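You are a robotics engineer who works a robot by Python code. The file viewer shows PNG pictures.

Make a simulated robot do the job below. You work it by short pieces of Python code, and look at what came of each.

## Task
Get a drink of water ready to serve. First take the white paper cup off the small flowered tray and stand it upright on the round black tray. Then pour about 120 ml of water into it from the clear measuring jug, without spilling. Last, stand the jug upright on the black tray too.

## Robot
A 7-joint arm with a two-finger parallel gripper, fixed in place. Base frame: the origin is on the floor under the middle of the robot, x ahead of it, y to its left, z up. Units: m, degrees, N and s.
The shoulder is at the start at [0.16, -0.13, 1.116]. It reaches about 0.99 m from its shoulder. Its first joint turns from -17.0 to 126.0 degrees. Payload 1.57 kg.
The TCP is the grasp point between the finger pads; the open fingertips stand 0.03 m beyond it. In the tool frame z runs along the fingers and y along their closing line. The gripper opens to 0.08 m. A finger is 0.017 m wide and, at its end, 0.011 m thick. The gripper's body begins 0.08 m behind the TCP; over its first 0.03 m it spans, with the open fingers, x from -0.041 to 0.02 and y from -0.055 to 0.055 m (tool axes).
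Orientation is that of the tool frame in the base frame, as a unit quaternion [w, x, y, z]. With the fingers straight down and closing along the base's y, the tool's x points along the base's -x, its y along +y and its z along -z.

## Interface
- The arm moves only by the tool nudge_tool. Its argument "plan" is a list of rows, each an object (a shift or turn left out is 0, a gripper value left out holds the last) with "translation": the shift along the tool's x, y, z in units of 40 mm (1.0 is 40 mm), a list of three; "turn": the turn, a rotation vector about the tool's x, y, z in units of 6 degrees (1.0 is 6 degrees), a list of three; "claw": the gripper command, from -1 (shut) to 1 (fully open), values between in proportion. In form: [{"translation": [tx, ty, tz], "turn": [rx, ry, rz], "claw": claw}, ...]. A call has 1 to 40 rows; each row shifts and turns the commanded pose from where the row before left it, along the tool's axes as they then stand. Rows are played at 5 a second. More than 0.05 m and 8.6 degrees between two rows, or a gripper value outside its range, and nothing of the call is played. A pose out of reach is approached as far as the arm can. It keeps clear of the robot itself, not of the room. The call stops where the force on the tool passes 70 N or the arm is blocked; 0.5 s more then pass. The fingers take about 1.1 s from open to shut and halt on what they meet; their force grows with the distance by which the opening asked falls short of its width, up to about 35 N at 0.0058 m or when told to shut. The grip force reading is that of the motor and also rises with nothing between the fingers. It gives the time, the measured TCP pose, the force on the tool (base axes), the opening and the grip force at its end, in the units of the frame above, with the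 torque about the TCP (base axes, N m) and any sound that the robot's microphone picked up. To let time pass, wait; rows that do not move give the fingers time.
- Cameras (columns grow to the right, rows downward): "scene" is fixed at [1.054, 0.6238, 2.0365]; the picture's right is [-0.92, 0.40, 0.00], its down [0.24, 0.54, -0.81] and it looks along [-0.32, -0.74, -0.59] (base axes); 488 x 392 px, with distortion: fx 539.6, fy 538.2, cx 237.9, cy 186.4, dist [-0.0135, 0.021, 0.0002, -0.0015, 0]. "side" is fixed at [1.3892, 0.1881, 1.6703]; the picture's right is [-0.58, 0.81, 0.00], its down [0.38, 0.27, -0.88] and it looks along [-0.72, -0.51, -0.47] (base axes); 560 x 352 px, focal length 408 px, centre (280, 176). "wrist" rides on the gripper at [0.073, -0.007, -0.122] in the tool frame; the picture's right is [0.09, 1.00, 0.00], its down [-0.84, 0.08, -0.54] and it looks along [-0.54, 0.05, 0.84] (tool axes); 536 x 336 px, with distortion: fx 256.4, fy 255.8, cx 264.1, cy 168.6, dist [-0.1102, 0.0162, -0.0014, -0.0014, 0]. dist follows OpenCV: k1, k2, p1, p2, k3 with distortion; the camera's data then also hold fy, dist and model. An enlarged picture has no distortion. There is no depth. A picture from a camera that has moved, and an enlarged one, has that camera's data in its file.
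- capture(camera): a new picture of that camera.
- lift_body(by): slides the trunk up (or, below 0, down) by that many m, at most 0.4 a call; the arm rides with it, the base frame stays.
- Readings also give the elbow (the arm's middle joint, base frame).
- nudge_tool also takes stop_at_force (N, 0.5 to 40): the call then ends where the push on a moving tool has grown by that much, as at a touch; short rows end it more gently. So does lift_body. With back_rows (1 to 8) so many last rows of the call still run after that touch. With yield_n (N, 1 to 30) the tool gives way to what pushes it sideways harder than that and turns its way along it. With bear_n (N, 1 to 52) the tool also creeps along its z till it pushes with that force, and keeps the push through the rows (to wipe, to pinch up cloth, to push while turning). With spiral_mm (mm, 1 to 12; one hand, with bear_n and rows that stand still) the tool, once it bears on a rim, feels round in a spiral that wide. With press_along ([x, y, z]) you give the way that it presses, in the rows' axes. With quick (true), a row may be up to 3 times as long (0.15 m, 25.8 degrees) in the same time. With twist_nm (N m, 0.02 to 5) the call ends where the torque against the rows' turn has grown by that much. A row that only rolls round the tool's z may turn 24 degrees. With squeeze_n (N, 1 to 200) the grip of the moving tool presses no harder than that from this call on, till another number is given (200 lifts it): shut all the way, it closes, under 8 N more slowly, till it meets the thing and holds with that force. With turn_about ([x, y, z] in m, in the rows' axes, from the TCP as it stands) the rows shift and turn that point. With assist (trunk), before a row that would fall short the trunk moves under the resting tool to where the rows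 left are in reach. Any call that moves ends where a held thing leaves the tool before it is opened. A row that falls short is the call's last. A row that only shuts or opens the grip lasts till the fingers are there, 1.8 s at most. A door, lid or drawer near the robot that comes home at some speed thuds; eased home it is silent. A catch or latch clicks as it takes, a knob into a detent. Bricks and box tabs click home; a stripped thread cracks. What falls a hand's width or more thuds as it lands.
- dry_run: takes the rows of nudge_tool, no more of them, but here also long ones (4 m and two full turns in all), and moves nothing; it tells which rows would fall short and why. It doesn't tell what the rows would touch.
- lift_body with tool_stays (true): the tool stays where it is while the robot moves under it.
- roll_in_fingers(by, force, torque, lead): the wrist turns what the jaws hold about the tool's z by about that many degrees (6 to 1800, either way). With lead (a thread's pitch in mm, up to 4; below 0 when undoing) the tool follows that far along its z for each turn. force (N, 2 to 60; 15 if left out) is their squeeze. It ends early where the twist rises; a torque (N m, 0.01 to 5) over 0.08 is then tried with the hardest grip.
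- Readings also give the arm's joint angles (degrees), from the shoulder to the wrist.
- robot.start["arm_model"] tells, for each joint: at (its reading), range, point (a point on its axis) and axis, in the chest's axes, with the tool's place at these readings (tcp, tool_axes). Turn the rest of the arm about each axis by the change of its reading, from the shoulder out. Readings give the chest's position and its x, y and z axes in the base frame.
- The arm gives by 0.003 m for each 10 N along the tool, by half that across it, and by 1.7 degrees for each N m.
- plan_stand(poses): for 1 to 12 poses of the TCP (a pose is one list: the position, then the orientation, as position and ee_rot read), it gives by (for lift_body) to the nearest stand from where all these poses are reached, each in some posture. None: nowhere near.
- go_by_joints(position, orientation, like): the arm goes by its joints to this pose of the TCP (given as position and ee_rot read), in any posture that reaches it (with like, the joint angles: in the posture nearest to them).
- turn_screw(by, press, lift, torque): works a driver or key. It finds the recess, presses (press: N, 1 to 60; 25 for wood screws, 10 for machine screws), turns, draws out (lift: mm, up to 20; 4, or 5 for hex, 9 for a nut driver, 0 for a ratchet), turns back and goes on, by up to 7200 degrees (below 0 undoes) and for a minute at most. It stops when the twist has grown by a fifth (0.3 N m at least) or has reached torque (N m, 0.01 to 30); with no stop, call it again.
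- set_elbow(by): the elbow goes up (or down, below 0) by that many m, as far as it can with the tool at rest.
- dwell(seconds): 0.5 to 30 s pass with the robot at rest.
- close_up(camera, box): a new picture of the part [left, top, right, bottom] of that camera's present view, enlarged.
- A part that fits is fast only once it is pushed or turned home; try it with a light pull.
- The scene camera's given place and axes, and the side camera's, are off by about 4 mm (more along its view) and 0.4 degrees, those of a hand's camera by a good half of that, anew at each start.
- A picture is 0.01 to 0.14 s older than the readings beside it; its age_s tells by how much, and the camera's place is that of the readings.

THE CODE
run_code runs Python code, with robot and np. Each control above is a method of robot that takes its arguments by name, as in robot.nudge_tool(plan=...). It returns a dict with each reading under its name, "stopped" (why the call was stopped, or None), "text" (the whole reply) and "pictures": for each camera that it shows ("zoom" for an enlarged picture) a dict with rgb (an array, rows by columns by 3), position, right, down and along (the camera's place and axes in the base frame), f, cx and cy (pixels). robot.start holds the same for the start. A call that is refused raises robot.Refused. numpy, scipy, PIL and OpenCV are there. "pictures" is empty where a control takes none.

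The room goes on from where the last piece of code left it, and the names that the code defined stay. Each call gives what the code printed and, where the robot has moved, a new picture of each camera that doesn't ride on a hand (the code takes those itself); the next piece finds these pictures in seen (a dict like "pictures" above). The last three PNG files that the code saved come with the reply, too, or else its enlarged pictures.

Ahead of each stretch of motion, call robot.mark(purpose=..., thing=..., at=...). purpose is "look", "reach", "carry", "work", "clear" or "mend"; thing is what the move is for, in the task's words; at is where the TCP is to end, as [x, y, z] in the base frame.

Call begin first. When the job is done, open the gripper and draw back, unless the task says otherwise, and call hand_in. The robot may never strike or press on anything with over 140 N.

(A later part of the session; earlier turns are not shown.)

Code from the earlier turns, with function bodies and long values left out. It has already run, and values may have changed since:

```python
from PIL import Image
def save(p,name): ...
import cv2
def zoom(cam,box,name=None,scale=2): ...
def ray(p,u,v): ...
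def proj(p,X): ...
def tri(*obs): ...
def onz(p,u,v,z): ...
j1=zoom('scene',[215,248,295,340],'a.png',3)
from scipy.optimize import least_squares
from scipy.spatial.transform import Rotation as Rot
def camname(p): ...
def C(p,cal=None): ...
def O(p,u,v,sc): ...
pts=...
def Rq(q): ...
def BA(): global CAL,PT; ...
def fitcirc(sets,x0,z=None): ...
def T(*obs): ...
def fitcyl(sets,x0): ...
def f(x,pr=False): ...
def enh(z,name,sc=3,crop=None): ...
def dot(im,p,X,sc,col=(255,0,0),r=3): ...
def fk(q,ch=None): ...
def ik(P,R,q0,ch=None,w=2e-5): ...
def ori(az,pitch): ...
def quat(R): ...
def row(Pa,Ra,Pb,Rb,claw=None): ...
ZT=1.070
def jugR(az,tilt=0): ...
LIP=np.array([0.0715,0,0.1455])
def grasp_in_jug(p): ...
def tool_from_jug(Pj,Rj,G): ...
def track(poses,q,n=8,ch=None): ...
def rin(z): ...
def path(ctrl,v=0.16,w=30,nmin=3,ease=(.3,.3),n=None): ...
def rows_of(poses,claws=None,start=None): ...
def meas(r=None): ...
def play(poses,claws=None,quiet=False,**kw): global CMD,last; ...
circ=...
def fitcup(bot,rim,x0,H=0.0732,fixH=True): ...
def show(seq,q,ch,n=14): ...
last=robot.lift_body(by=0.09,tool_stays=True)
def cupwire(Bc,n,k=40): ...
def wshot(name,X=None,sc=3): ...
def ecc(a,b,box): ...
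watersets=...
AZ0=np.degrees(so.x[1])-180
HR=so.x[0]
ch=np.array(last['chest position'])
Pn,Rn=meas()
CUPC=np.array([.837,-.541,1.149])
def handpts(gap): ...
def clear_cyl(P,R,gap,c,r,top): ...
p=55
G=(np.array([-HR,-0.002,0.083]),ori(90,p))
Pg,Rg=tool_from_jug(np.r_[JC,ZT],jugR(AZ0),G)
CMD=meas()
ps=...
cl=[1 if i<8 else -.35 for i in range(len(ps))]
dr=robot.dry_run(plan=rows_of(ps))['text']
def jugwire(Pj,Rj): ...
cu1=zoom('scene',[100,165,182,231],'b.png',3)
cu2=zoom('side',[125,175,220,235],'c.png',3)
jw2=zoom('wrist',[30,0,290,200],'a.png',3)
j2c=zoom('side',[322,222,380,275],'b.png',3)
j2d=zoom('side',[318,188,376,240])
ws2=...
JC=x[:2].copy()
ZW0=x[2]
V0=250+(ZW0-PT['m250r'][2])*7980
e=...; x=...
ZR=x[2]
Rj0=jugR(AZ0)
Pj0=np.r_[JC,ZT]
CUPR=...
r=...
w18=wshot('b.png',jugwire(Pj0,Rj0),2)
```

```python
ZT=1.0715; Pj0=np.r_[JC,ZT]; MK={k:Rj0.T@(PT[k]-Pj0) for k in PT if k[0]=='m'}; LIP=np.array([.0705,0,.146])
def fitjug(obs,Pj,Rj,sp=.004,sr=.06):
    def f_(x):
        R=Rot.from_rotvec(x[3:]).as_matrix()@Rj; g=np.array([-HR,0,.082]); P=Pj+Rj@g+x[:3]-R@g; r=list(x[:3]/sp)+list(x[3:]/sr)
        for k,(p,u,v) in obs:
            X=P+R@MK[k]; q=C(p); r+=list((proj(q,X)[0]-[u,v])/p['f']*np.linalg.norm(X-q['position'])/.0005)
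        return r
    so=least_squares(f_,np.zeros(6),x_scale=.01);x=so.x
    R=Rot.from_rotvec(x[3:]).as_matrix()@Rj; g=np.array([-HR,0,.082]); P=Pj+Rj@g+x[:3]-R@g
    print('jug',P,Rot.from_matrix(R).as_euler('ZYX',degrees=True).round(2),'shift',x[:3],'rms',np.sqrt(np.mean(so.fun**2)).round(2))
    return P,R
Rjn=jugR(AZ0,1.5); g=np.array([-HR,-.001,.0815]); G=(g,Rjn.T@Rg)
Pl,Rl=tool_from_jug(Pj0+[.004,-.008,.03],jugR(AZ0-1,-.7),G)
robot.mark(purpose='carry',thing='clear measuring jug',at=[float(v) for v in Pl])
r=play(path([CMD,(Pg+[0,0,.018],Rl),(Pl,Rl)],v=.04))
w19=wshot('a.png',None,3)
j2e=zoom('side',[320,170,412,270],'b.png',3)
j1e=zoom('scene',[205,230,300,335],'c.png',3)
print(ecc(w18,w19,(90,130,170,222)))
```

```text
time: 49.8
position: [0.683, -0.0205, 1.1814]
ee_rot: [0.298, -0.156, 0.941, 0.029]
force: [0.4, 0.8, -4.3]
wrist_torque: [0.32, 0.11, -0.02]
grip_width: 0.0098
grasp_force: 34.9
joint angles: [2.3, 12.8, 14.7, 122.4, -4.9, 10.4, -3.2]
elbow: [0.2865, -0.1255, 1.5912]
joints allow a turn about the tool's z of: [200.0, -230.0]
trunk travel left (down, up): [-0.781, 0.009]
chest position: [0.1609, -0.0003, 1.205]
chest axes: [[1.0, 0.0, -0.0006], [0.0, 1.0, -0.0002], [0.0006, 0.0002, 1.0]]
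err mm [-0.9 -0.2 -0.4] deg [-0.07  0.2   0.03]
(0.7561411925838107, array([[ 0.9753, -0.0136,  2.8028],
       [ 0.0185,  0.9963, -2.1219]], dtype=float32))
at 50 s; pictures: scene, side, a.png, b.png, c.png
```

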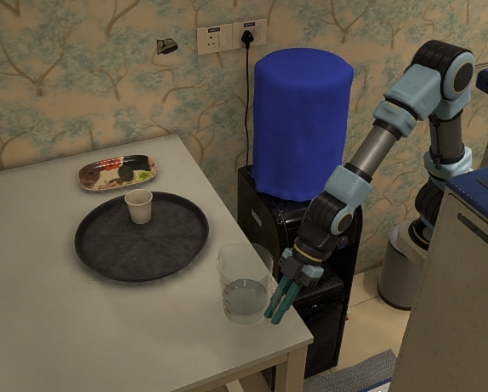

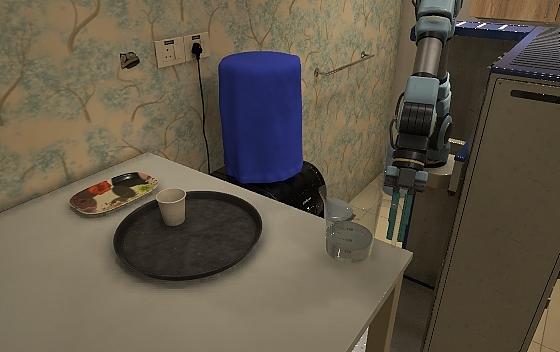

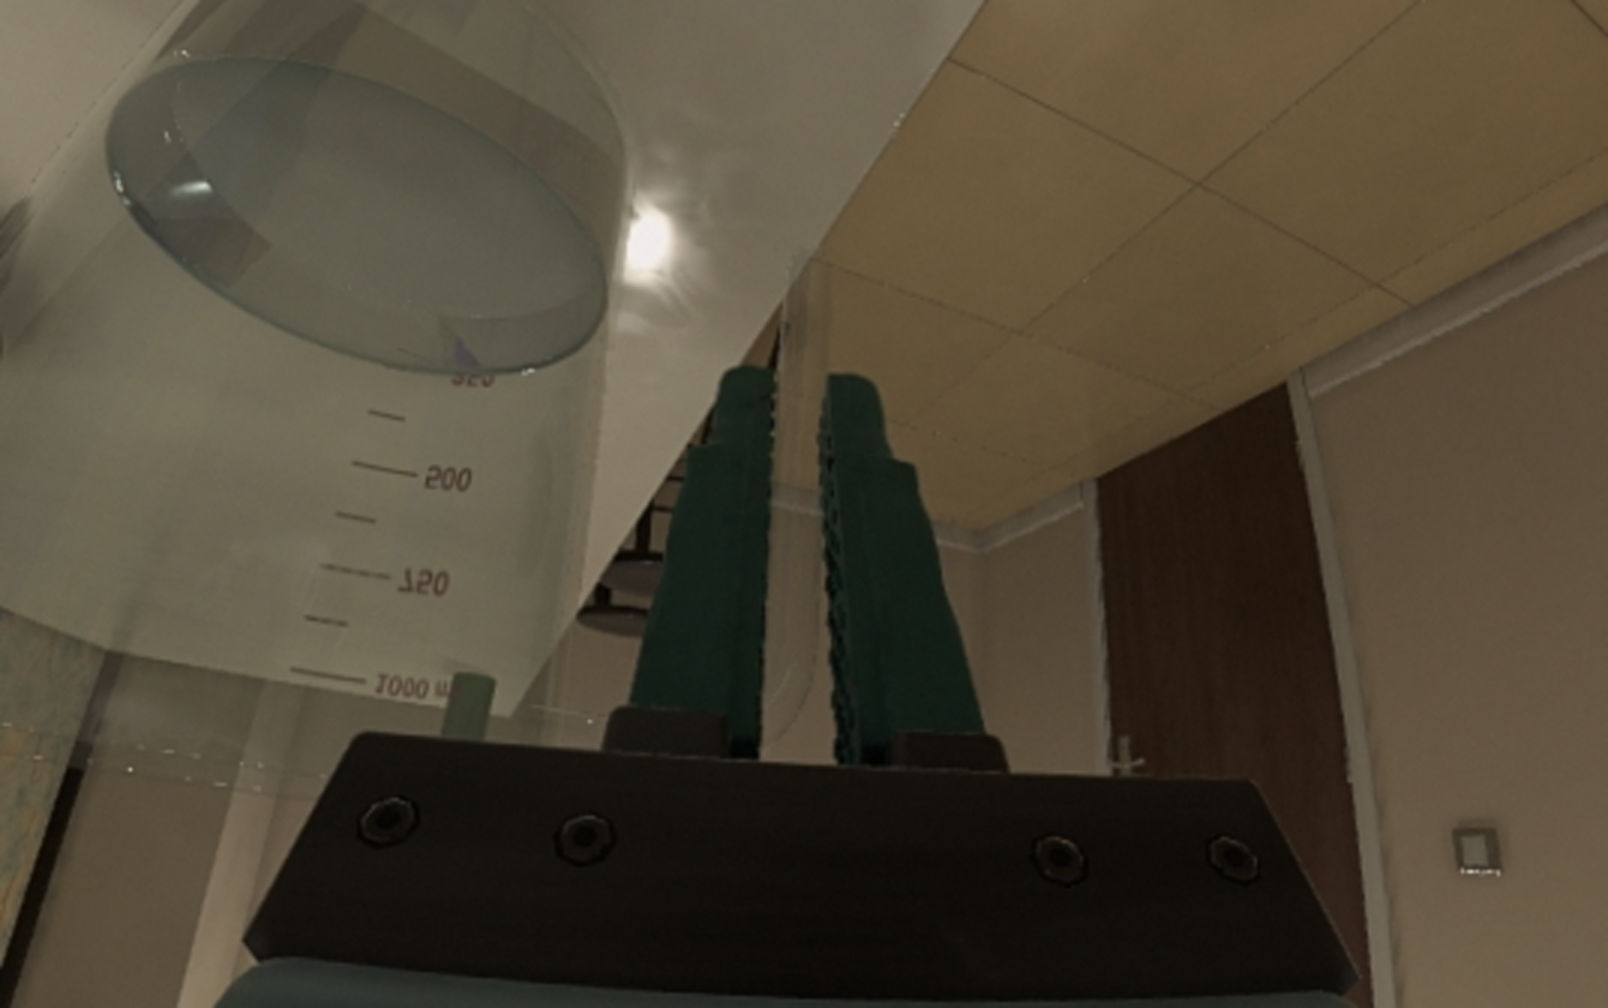

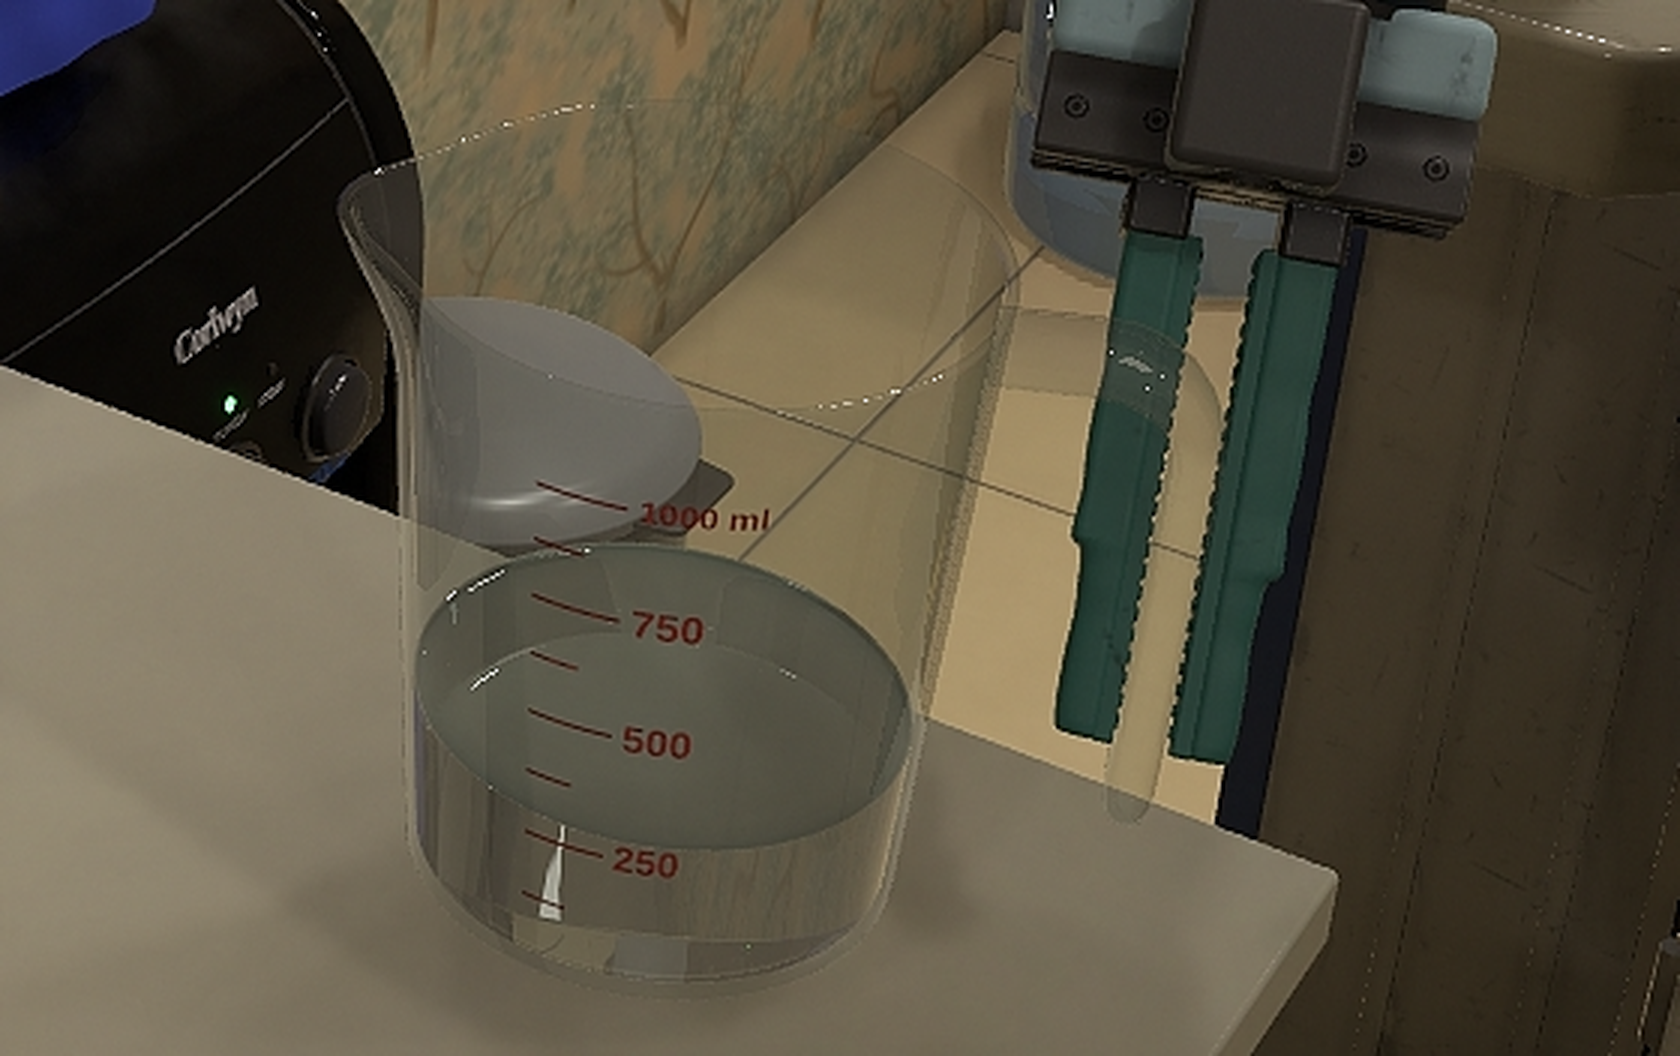

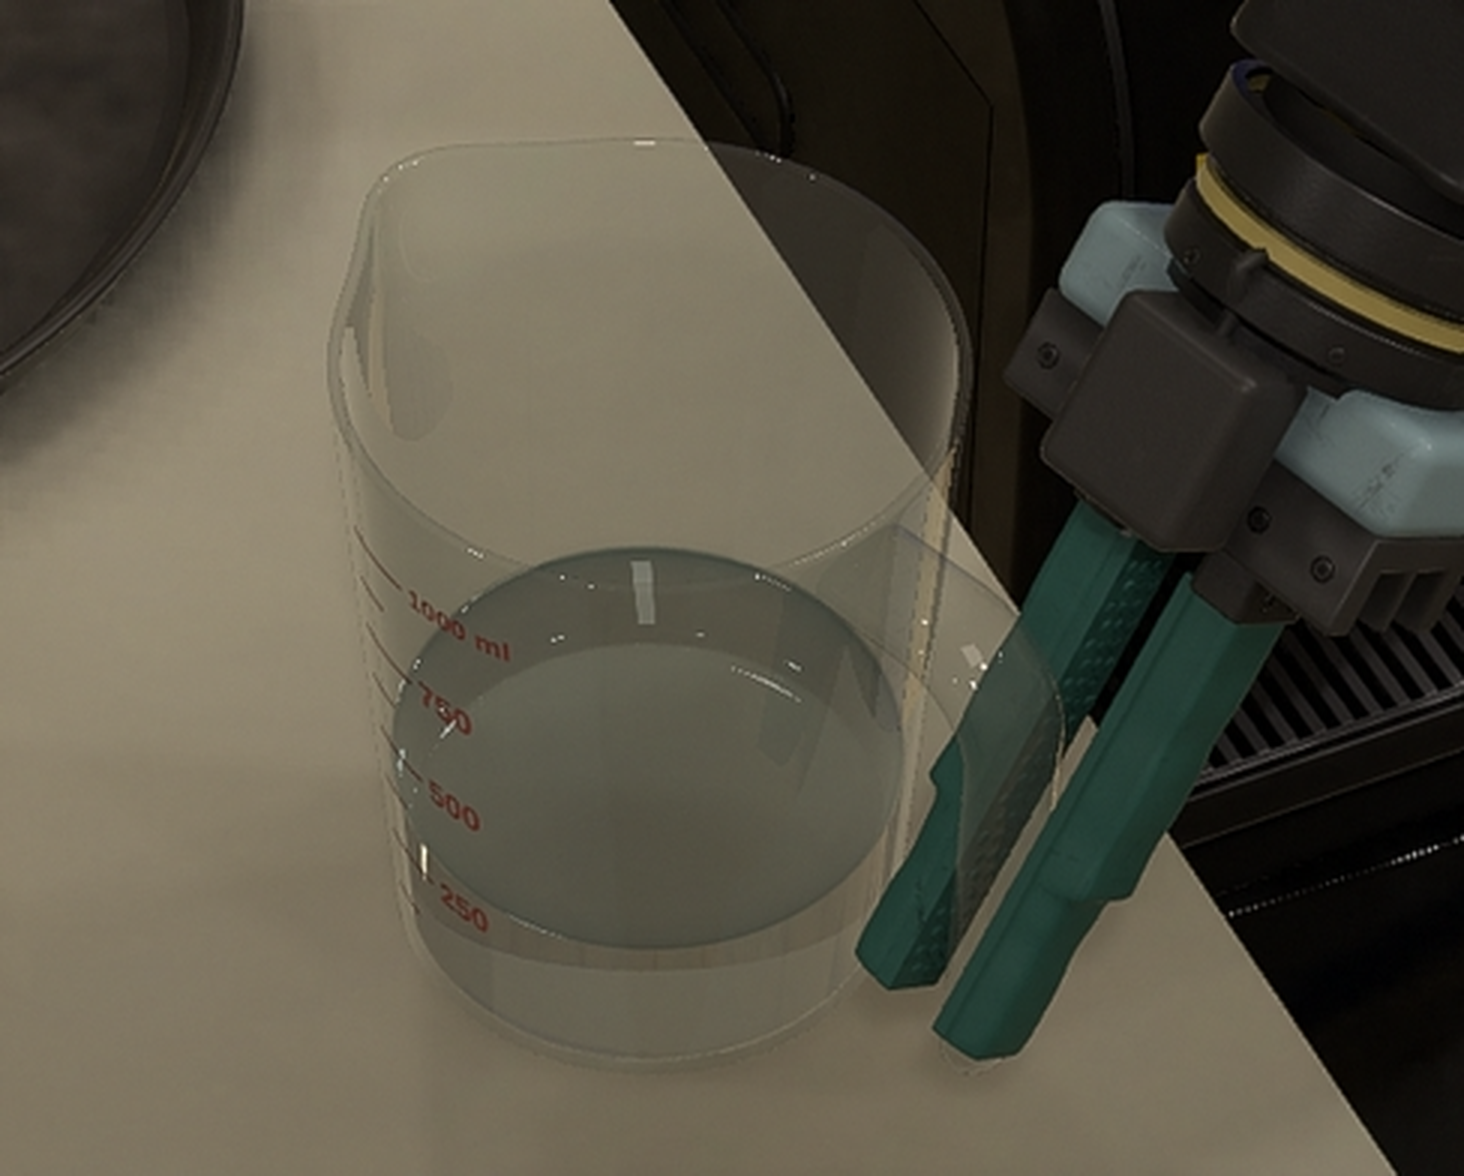

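```python
obs=[('m1000r',O(w19,366,681,3)),('m1000l',O(w19,291,669,3)),('m750r',O(w19,391,577,3)),('m750l',O(w19,321,566,3)),('m500r',O(w19,418,475,3)),('m500l',O(w19,352,463,3)),
('m1000r',O(j2e,627,509,3)),('m1000l',O(j2e,537,483,3)),('m750r',O(j2e,619,621,3)),('m750l',O(j2e,532,595,3)),('m500r',O(j2e,611,737,3)),('m500l',O(j2e,528,710,3)),('m250r',O(j2e,602,856,3)),
('m1000r',O(j1e,400,589,3)),('m1000l',O(j1e,357,528,3)),('m750r',O(j1e,411,684,3)),('m750l',O(j1e,368,623,3)),('m500r',O(j1e,421,781,3)),('m250r',O(j1e,432,882,3))]
Pj,Rj=fitjug(obs,Pj0+[.004,-.008,.03],jugR(AZ0-1,0))
Pn,Rn=meas(); G=(Rj.T@(Pn-Pj),Rj.T@Rn); print(G)
# outer surface of the jug
def jugsurf():
    L=[]
    for z in np.arange(0,.1461,.002):
        a=np.radians(np.arange(-180,180,4)); r=.0506+.066*z+.012*np.clip((z-.105)/.041,0,1)*np.exp(-(a/.3)**2)
        L.append(np.c_[r*np.cos(a),r*np.sin(a),np.full(len(a),z)])
    return np.concatenate(L)
JS=jugsurf(); CUPC=np.array([.8364,-.5415,1.151]); TC=np.array([.8535,-.4625])
def jclear(Pj,Rj):
    X=Pj+JS@Rj.T; dr=np.hypot(X[:,0]-CUPC[0],X[:,1]-CUPC[1])-.0377; dz=X[:,2]-CUPC[2]
    return round(float(np.where((dr>0)&(dz>0),np.hypot(dr,dz),np.maximum(dr,dz)).min()),3), round(float(X[:,2].min()),3)
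PAZ=-80; d=jugR(PAZ)[:,0]
def lippose(t,h,back,az=None): return (CUPC+[0,0,h]-back*d, jugR(PAZ if az is None else az,t))
def tool_lip(LR): return tool_from_jug(LR[0]-LR[1]@LIP,LR[1],G)
lp=path([(Pj+Rj@LIP,Rj),lippose(0,.122,.19,-77),lippose(16,.088,.055),lippose(50,.034,.018)],v=.11,w=18,ease=(.25,.35))
for L,R in lp: print(L.round(3),Rot.from_matrix(R).as_euler('ZYX',degrees=True).round(0),jclear(L-R@LIP,R))
for t,h,b in ((54,.026,.015),(57,.02,.013),(60,.018,.013),(66,.018,.013),(72,.018,.013)):
    L,R=lippose(t,h,b);print(t,jclear(L-R@LIP,R))
ps=[tool_lip(x) for x in lp]; CMD=meas()
print(len(ps),robot.dry_run(plan=rows_of(ps+[tool_lip(lippose(60,.018,.013)),tool_lip(lippose(74,.018,.013))]))['text'])
qq=show([CMD]+ps[3::4]+[ps[-1],tool_lip(lippose(60,.018,.013)),tool_lip(lippose(74,.018,.013))],np.array(last['joint angles']),ch)
```

```text
jug [ 0.7154 -0.1104  1.0995] [-72.1    0.14  -0.15] shift [ 0.0013  0.0008 -0.0017] rms 0.47
(array([-0.0956, -0.0034,  0.0816]), array([[ 0.0267, -0.9992,  0.0311],
       [-0.8197, -0.0041,  0.5728],
       [-0.5722, -0.0408, -0.8191]]))
[ 0.738 -0.18   1.246] [-72.   0.  -0.] (0.348, 1.1)
[ 0.741 -0.186  1.247] [-72.   0.  -0.] (0.343, 1.101)
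[ 0.744 -0.196  1.248] [-73.   0.  -0.] (0.333, 1.102)
[ 0.749 -0.209  1.25 ] [-73.   0.  -0.] (0.32, 1.104)
[ 0.755 -0.224  1.252] [-73.   0.  -0.] (0.305, 1.106)
[ 0.761 -0.242  1.254] [-74.   0.  -0.] (0.288, 1.109)
[ 0.768 -0.262  1.257] [-74.   1.  -0.] (0.268, 1.111)
[ 0.775 -0.282  1.259] [-75.   1.  -0.] (0.248, 1.113)
[ 0.782 -0.302  1.26 ] [-75.   1.  -0.] (0.227, 1.115)
[ 0.788 -0.322  1.262] [-76.   2.   0.] (0.207, 1.116)
[ 0.795 -0.342  1.262] [-77.   3.   0.] (0.187, 1.117)
[ 0.801 -0.363  1.262] [-77.   3.   0.] (0.168, 1.118)
[ 0.807 -0.383  1.262] [-78.   5.   0.] (0.149, 1.118)
[ 0.812 -0.404  1.259] [-78.   6.   0.] (0.13, 1.116)
[ 0.816 -0.424  1.255] [-79.   8.   0.] (0.112, 1.114)
[ 0.819 -0.443  1.249] [-79.  12.   0.] (0.096, 1.11)
[ 0.822 -0.458  1.243] [-79.  15.   0.] (0.084, 1.107)
[ 0.824 -0.469  1.236] [-79.  19.   0.] (0.076, 1.104)
[ 0.825 -0.479  1.23 ] [-80.  22.   0.] (0.068, 1.103)
[ 0.827 -0.487  1.225] [-80.  26.   0.] (0.062, 1.101)
[ 0.828 -0.494  1.219] [-80.  29.   0.] (0.056, 1.101)
[ 0.829 -0.5    1.213] [-80.  32.   0.] (0.05, 1.101)
[ 0.83  -0.505  1.208] [-80.  36.   0.] (0.045, 1.101)
[ 0.831 -0.51   1.203] [-80.  39.   0.] (0.04, 1.102)
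[ 0.832 -0.514  1.198] [-80.  42.   0.] (0.035, 1.102)
[ 0.832 -0.517  1.194] [-80.  44.   0.] (0.032, 1.103)
[ 0.833 -0.519  1.191] [-80.  46.   0.] (0.029, 1.104)
[ 0.833 -0.521  1.188] [-80.  48.   0.] (0.026, 1.105)
[ 0.833 -0.523  1.187] [-80.  49.   0.] (0.025, 1.106)
[ 0.833 -0.524  1.185] [-80.  50.   0.] (0.024, 1.106)
[ 0.833 -0.524  1.185] [-80.  50.   0.] (0.023, 1.106)
54 (0.017, 1.107)
57 (0.012, 1.108)
60 (0.012, 1.113)
66 (0.015, 1.128)
72 (0.016, 1.143)
31 every row is in reach
   [ 0.697 -0.051  1.186] [ 10.  14.  19. 121.  -2.  12.  -9.] 0.0 elb [ 0.29 -0.14  1.59] wr [ 0.57 -0.08  1.37]
   [ 0.728 -0.121  1.197] [ 25.  17.  27. 115.   4.  16. -21.] 0.0 elb [ 0.31 -0.18  1.58] wr [ 0.6  -0.15  1.38]
   [ 0.76  -0.198  1.208] [ 37.  22.  31. 106.   8.  22. -30.] 0.0 elb [ 0.32 -0.22  1.57] wr [ 0.63 -0.23  1.39]
   [ 0.782 -0.272  1.219] [ 47.  30.  36.  95.  13.  33. -37.] 0.0 elb [ 0.33 -0.28  1.54] wr [ 0.66 -0.33  1.4 ]
   [ 0.792 -0.313  1.238] [ 53.  37.  39.  83.  19.  48. -38.] 0.0 elb [ 0.34 -0.33  1.51] wr [ 0.68 -0.41  1.41]
   [ 0.798 -0.343  1.257] [ 55.  44.  40.  72.  24.  61. -35.] 0.0 elb [ 0.35 -0.36  1.47] wr [ 0.69 -0.47  1.4 ]
   [ 0.802 -0.365  1.268] [ 55.  50.  41.  63.  26.  70. -31.] 0.0 elb [ 0.37 -0.38  1.44] wr [ 0.7  -0.52  1.4 ]
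   [ 0.803 -0.371  1.271] [ 55.  51.  41.  61.  27.  72. -30.] 0.0 elb [ 0.37 -0.39  1.44] wr [ 0.7  -0.53  1.39]
   [ 0.807 -0.393  1.281] [ 55.  58.  42.  50.  30.  81. -25.] 0.0 elb [ 0.39 -0.41  1.4 ] wr [ 0.71 -0.57  1.38]
   [ 0.812 -0.423  1.311] [ 51.  68.  44.  28.  35.  95. -11.] 0.0 elb [ 0.42 -0.41  1.33] wr [ 0.72 -0.62  1.37]
at 50 s; pictures: scene, side
```

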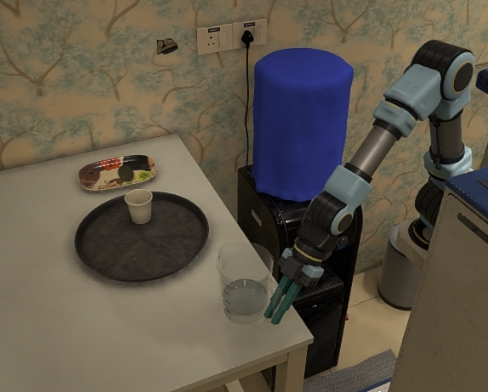

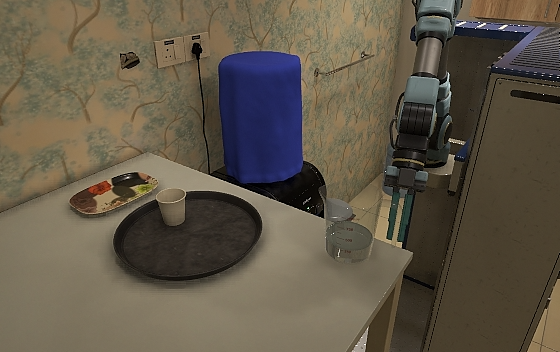

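```python
lp=path([(Pj+Rj@LIP,Rj),lippose(0,.128,.19,-77),lippose(16,.091,.055),lippose(50,.034,.018)],v=.11,w=17,ease=(.25,.35))
ps=[tool_lip(x) for x in lp]
robot.mark(purpose='carry',thing='clear measuring jug',at=[float(v) for v in ps[-1][0]])
r=play(ps)
def jugnow():
    P,R=meas(); Rj=R@G[1].T; return P-Rj@G[0],Rj
Pj,Rj=jugnow(); print('lip',Pj+Rj@LIP-CUPC,Rot.from_matrix(Rj).as_euler('ZYX',degrees=True))
w20=wshot('a.png',np.array([Pj+Rj@MK[k] for k in MK]),3)
def zshot(cam,box,name,X=None,sc=3):
    z=zoom(cam,box);im=cv2.resize(z['rgb'],None,fx=sc,fy=sc,interpolation=cv2.INTER_CUBIC)
    if X is not None: dot(im,z,X,sc,r=2)
    Image.fromarray(im).save(name);return z
p1=zshot('scene',[100,150,200,260],'b.png',np.r_[jugwire(Pj,Rj)[:73]])
p2=zshot('side',[140,135,260,235],'c.png',np.r_[jugwire(Pj,Rj)[:73]])
```

```text
time: 56.9
position: [0.8025, -0.3709, 1.272]
ee_rot: [0.243, 0.043, 0.879, 0.408]
force: [0.2, 0.0, -3.6]
wrist_torque: [0.13, 0.07, 0.01]
grip_width: 0.0098
grasp_force: 34.8
joint angles: [56.2, 51.4, 42.8, 61.2, 25.8, 71.4, -29.9]
elbow: [0.3657, -0.392, 1.4313]
joints allow a turn about the tool's z of: [210.0, -180.0]
trunk travel left (down, up): [-0.781, 0.009]
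chest position: [0.1608, -0.0001, 1.2062]
chest axes: [[1.0, 0.0, -0.0007], [0.0, 1.0, 0.0004], [0.0007, -0.0004, 1.0]]
err mm [-0.3 -0.3  1.1] deg [-0.04 -0.23 -0.11]
lip [-0.0034  0.0173  0.0353] [-79.8477  49.9176   0.3463]
at 58 s; pictures: scene, side, a.png, b.png, c.png
```

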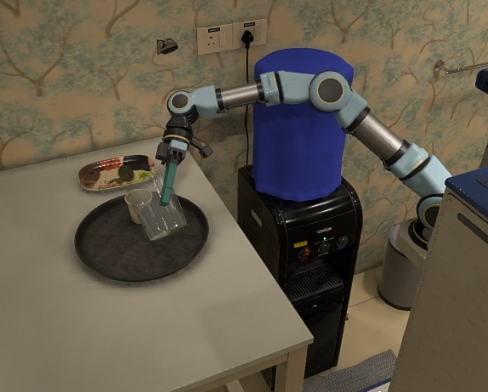

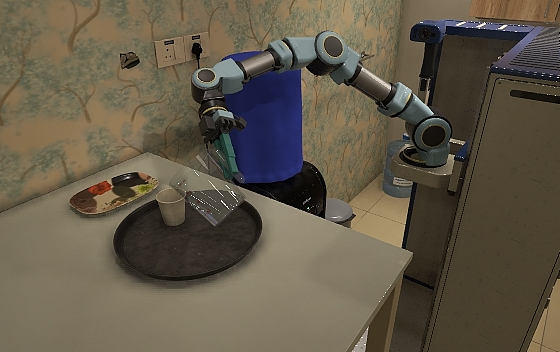

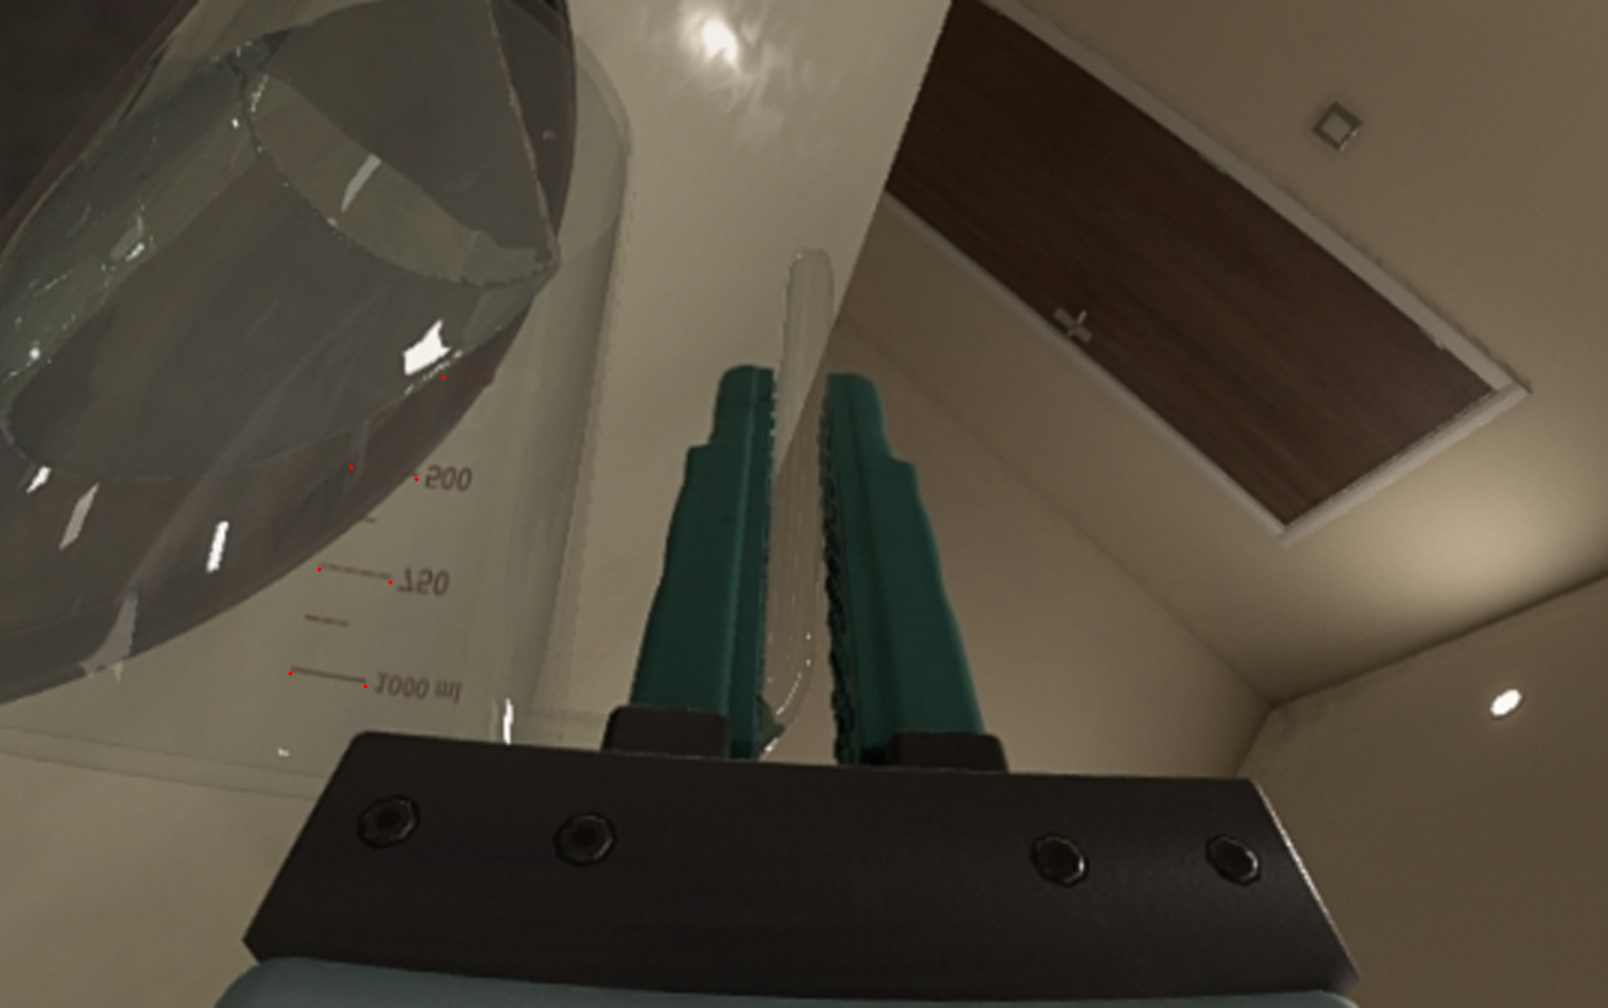

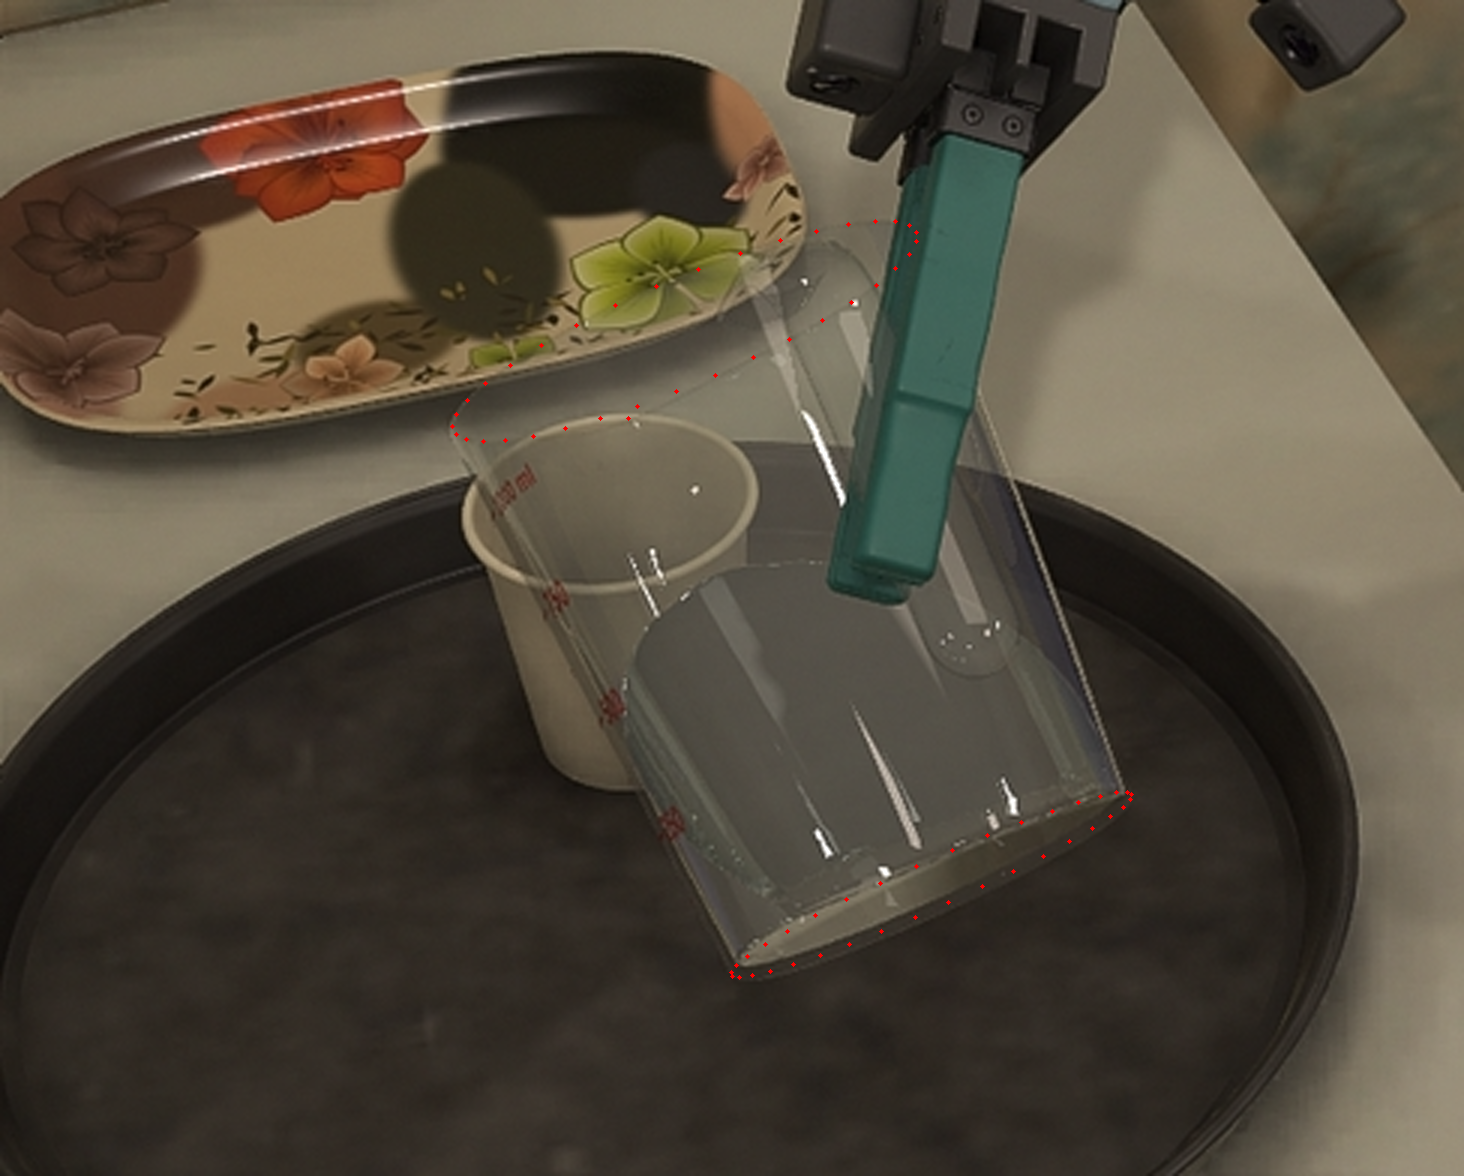

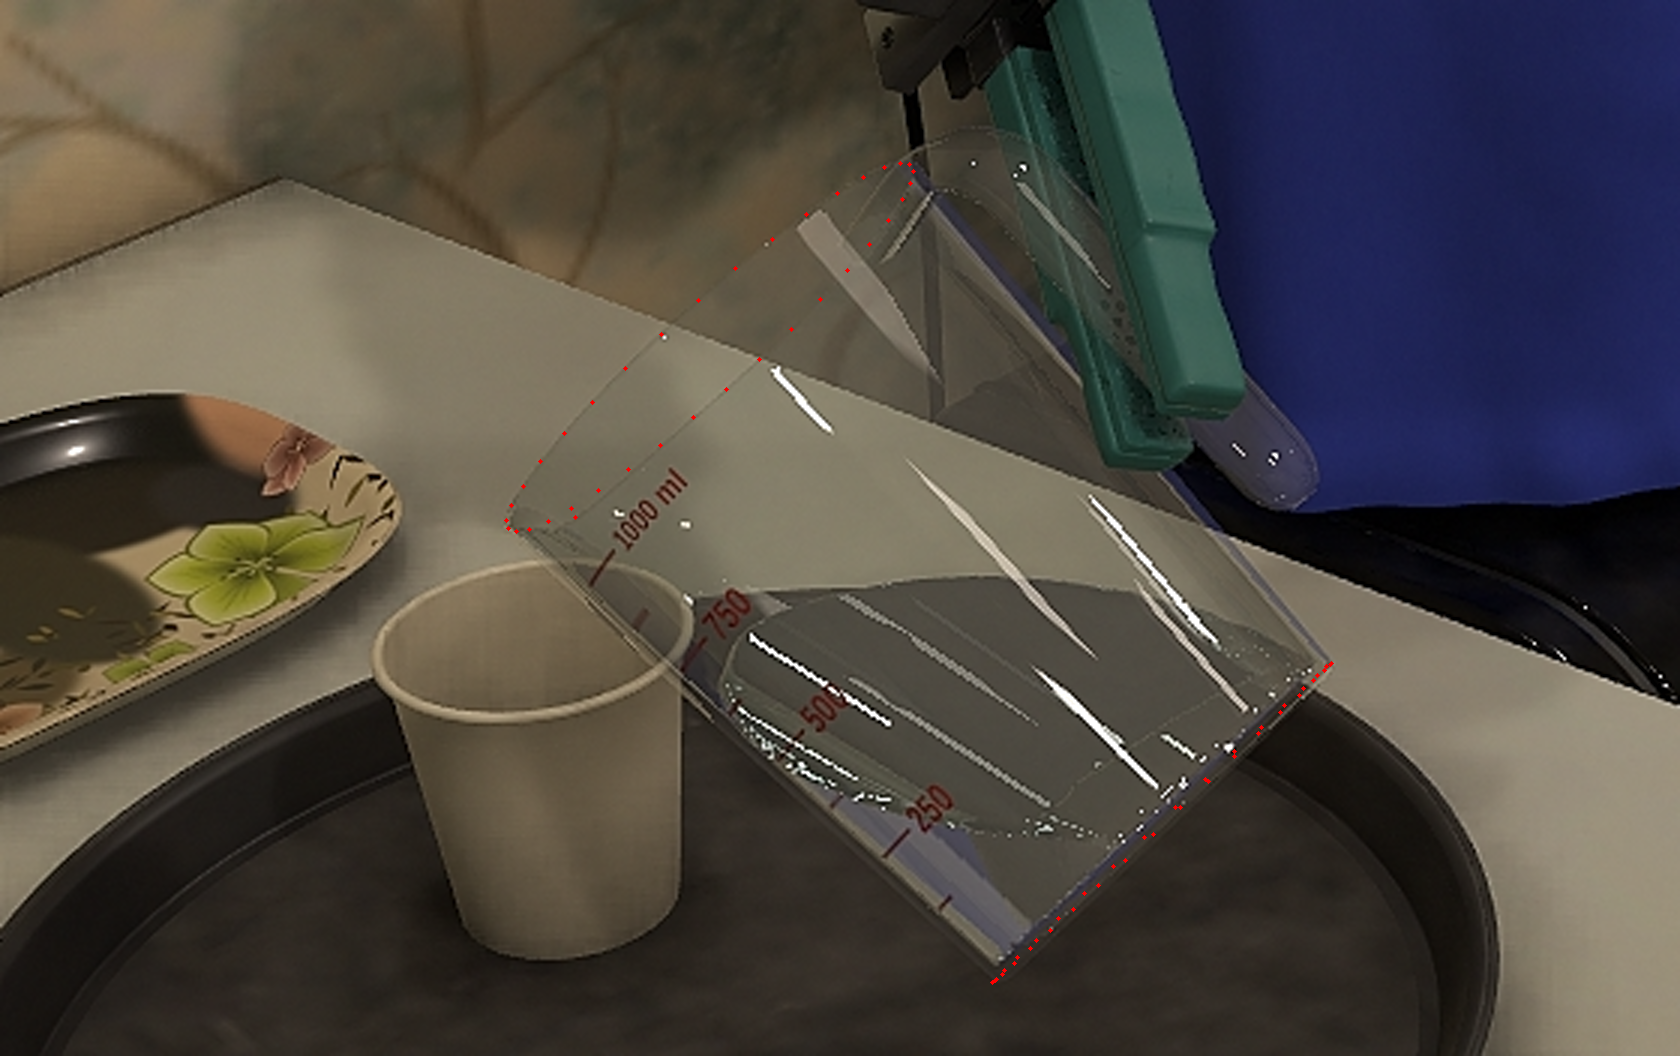

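```python
ZCB=1.0757
def rcup(s_): return .0261+(s_-.005)*(.0343-.0261)/.069
SS=np.linspace(.005,.075,141); VV=np.r_[0,np.cumsum(np.pi*rcup((SS[1:]+SS[:-1])/2)**2*np.diff(SS))]*1e6
def cuplevel(V,n=72): s_=np.interp(V,VV,SS); return circ([CUPC[0],CUPC[1],ZCB+s_],rcup(s_),n)
def pourpose(t): return lippose(t,np.interp(t,[50,54,57,60,66],[.034,.025,.02,.017,.015]),np.interp(t,[50,57],[.018,.008]))
ts=[50.8,52.2,53.7,55.1,56.3,57.3,58.1,58.7,59.3,59.8,60.3,60.8,61.3,61.8,62.2,62.6,63]
print([jclear(L-R@LIP,R) for L,R in map(pourpose,ts)])
ps=[tool_lip(pourpose(t)) for t in ts]
robot.mark(purpose='work',thing='pour water from the jug into the cup',at=[float(v) for v in ps[-1][0]])
r=play(ps)
p2=zshot('side',[145,165,240,230],'a.png')
p1=zshot('scene',[110,170,192,236],'b.png')
p3=zshot('side',[145,165,240,230],'c.png')
Pj,Rj=jugnow(); print('lip',Pj+Rj@LIP-CUPC,Rot.from_matrix(Rj).as_euler('ZYX',degrees=True))
```

```text
[(0.022, 1.106), (0.019, 1.106), (0.016, 1.106), (0.014, 1.107), (0.012, 1.108), (0.011, 1.109), (0.011, 1.11), (0.01, 1.11), (0.01, 1.111), (0.01, 1.112), (0.01, 1.113), (0.01, 1.114), (0.01, 1.115), (0.01, 1.116), (0.01, 1.117), (0.01, 1.118), (0.01, 1.118)]
time: 61.4
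position: [0.8066, -0.4035, 1.2851]
ee_rot: [0.219, 0.078, 0.832, 0.504]
force: [0.5, 0.6, -3.7]
wrist_torque: [0.09, 0.05, -0.02]
grip_width: 0.0098
grasp_force: 35.4
joint angles: [54.8, 60.3, 44.0, 45.8, 29.8, 83.9, -22.2]
elbow: [0.3925, -0.4106, 1.3836]
joints allow a turn about the tool's z of: [200.0, -170.0]
trunk travel left (down, up): [-0.781, 0.009]
chest position: [0.1609, -0.0003, 1.2062]
chest axes: [[1.0, 0.0, -0.0007], [0.0, 1.0, 0.0006], [0.0007, -0.0006, 1.0]]
err mm [-2.  -0.1 -0.7] deg [ 0.14 -0.19 -0.12]
lip [-0.0033  0.008   0.0151] [-79.7126  63.1022   0.4613]
at 63 s; pictures: scene, side, a.png, b.png, c.png
```

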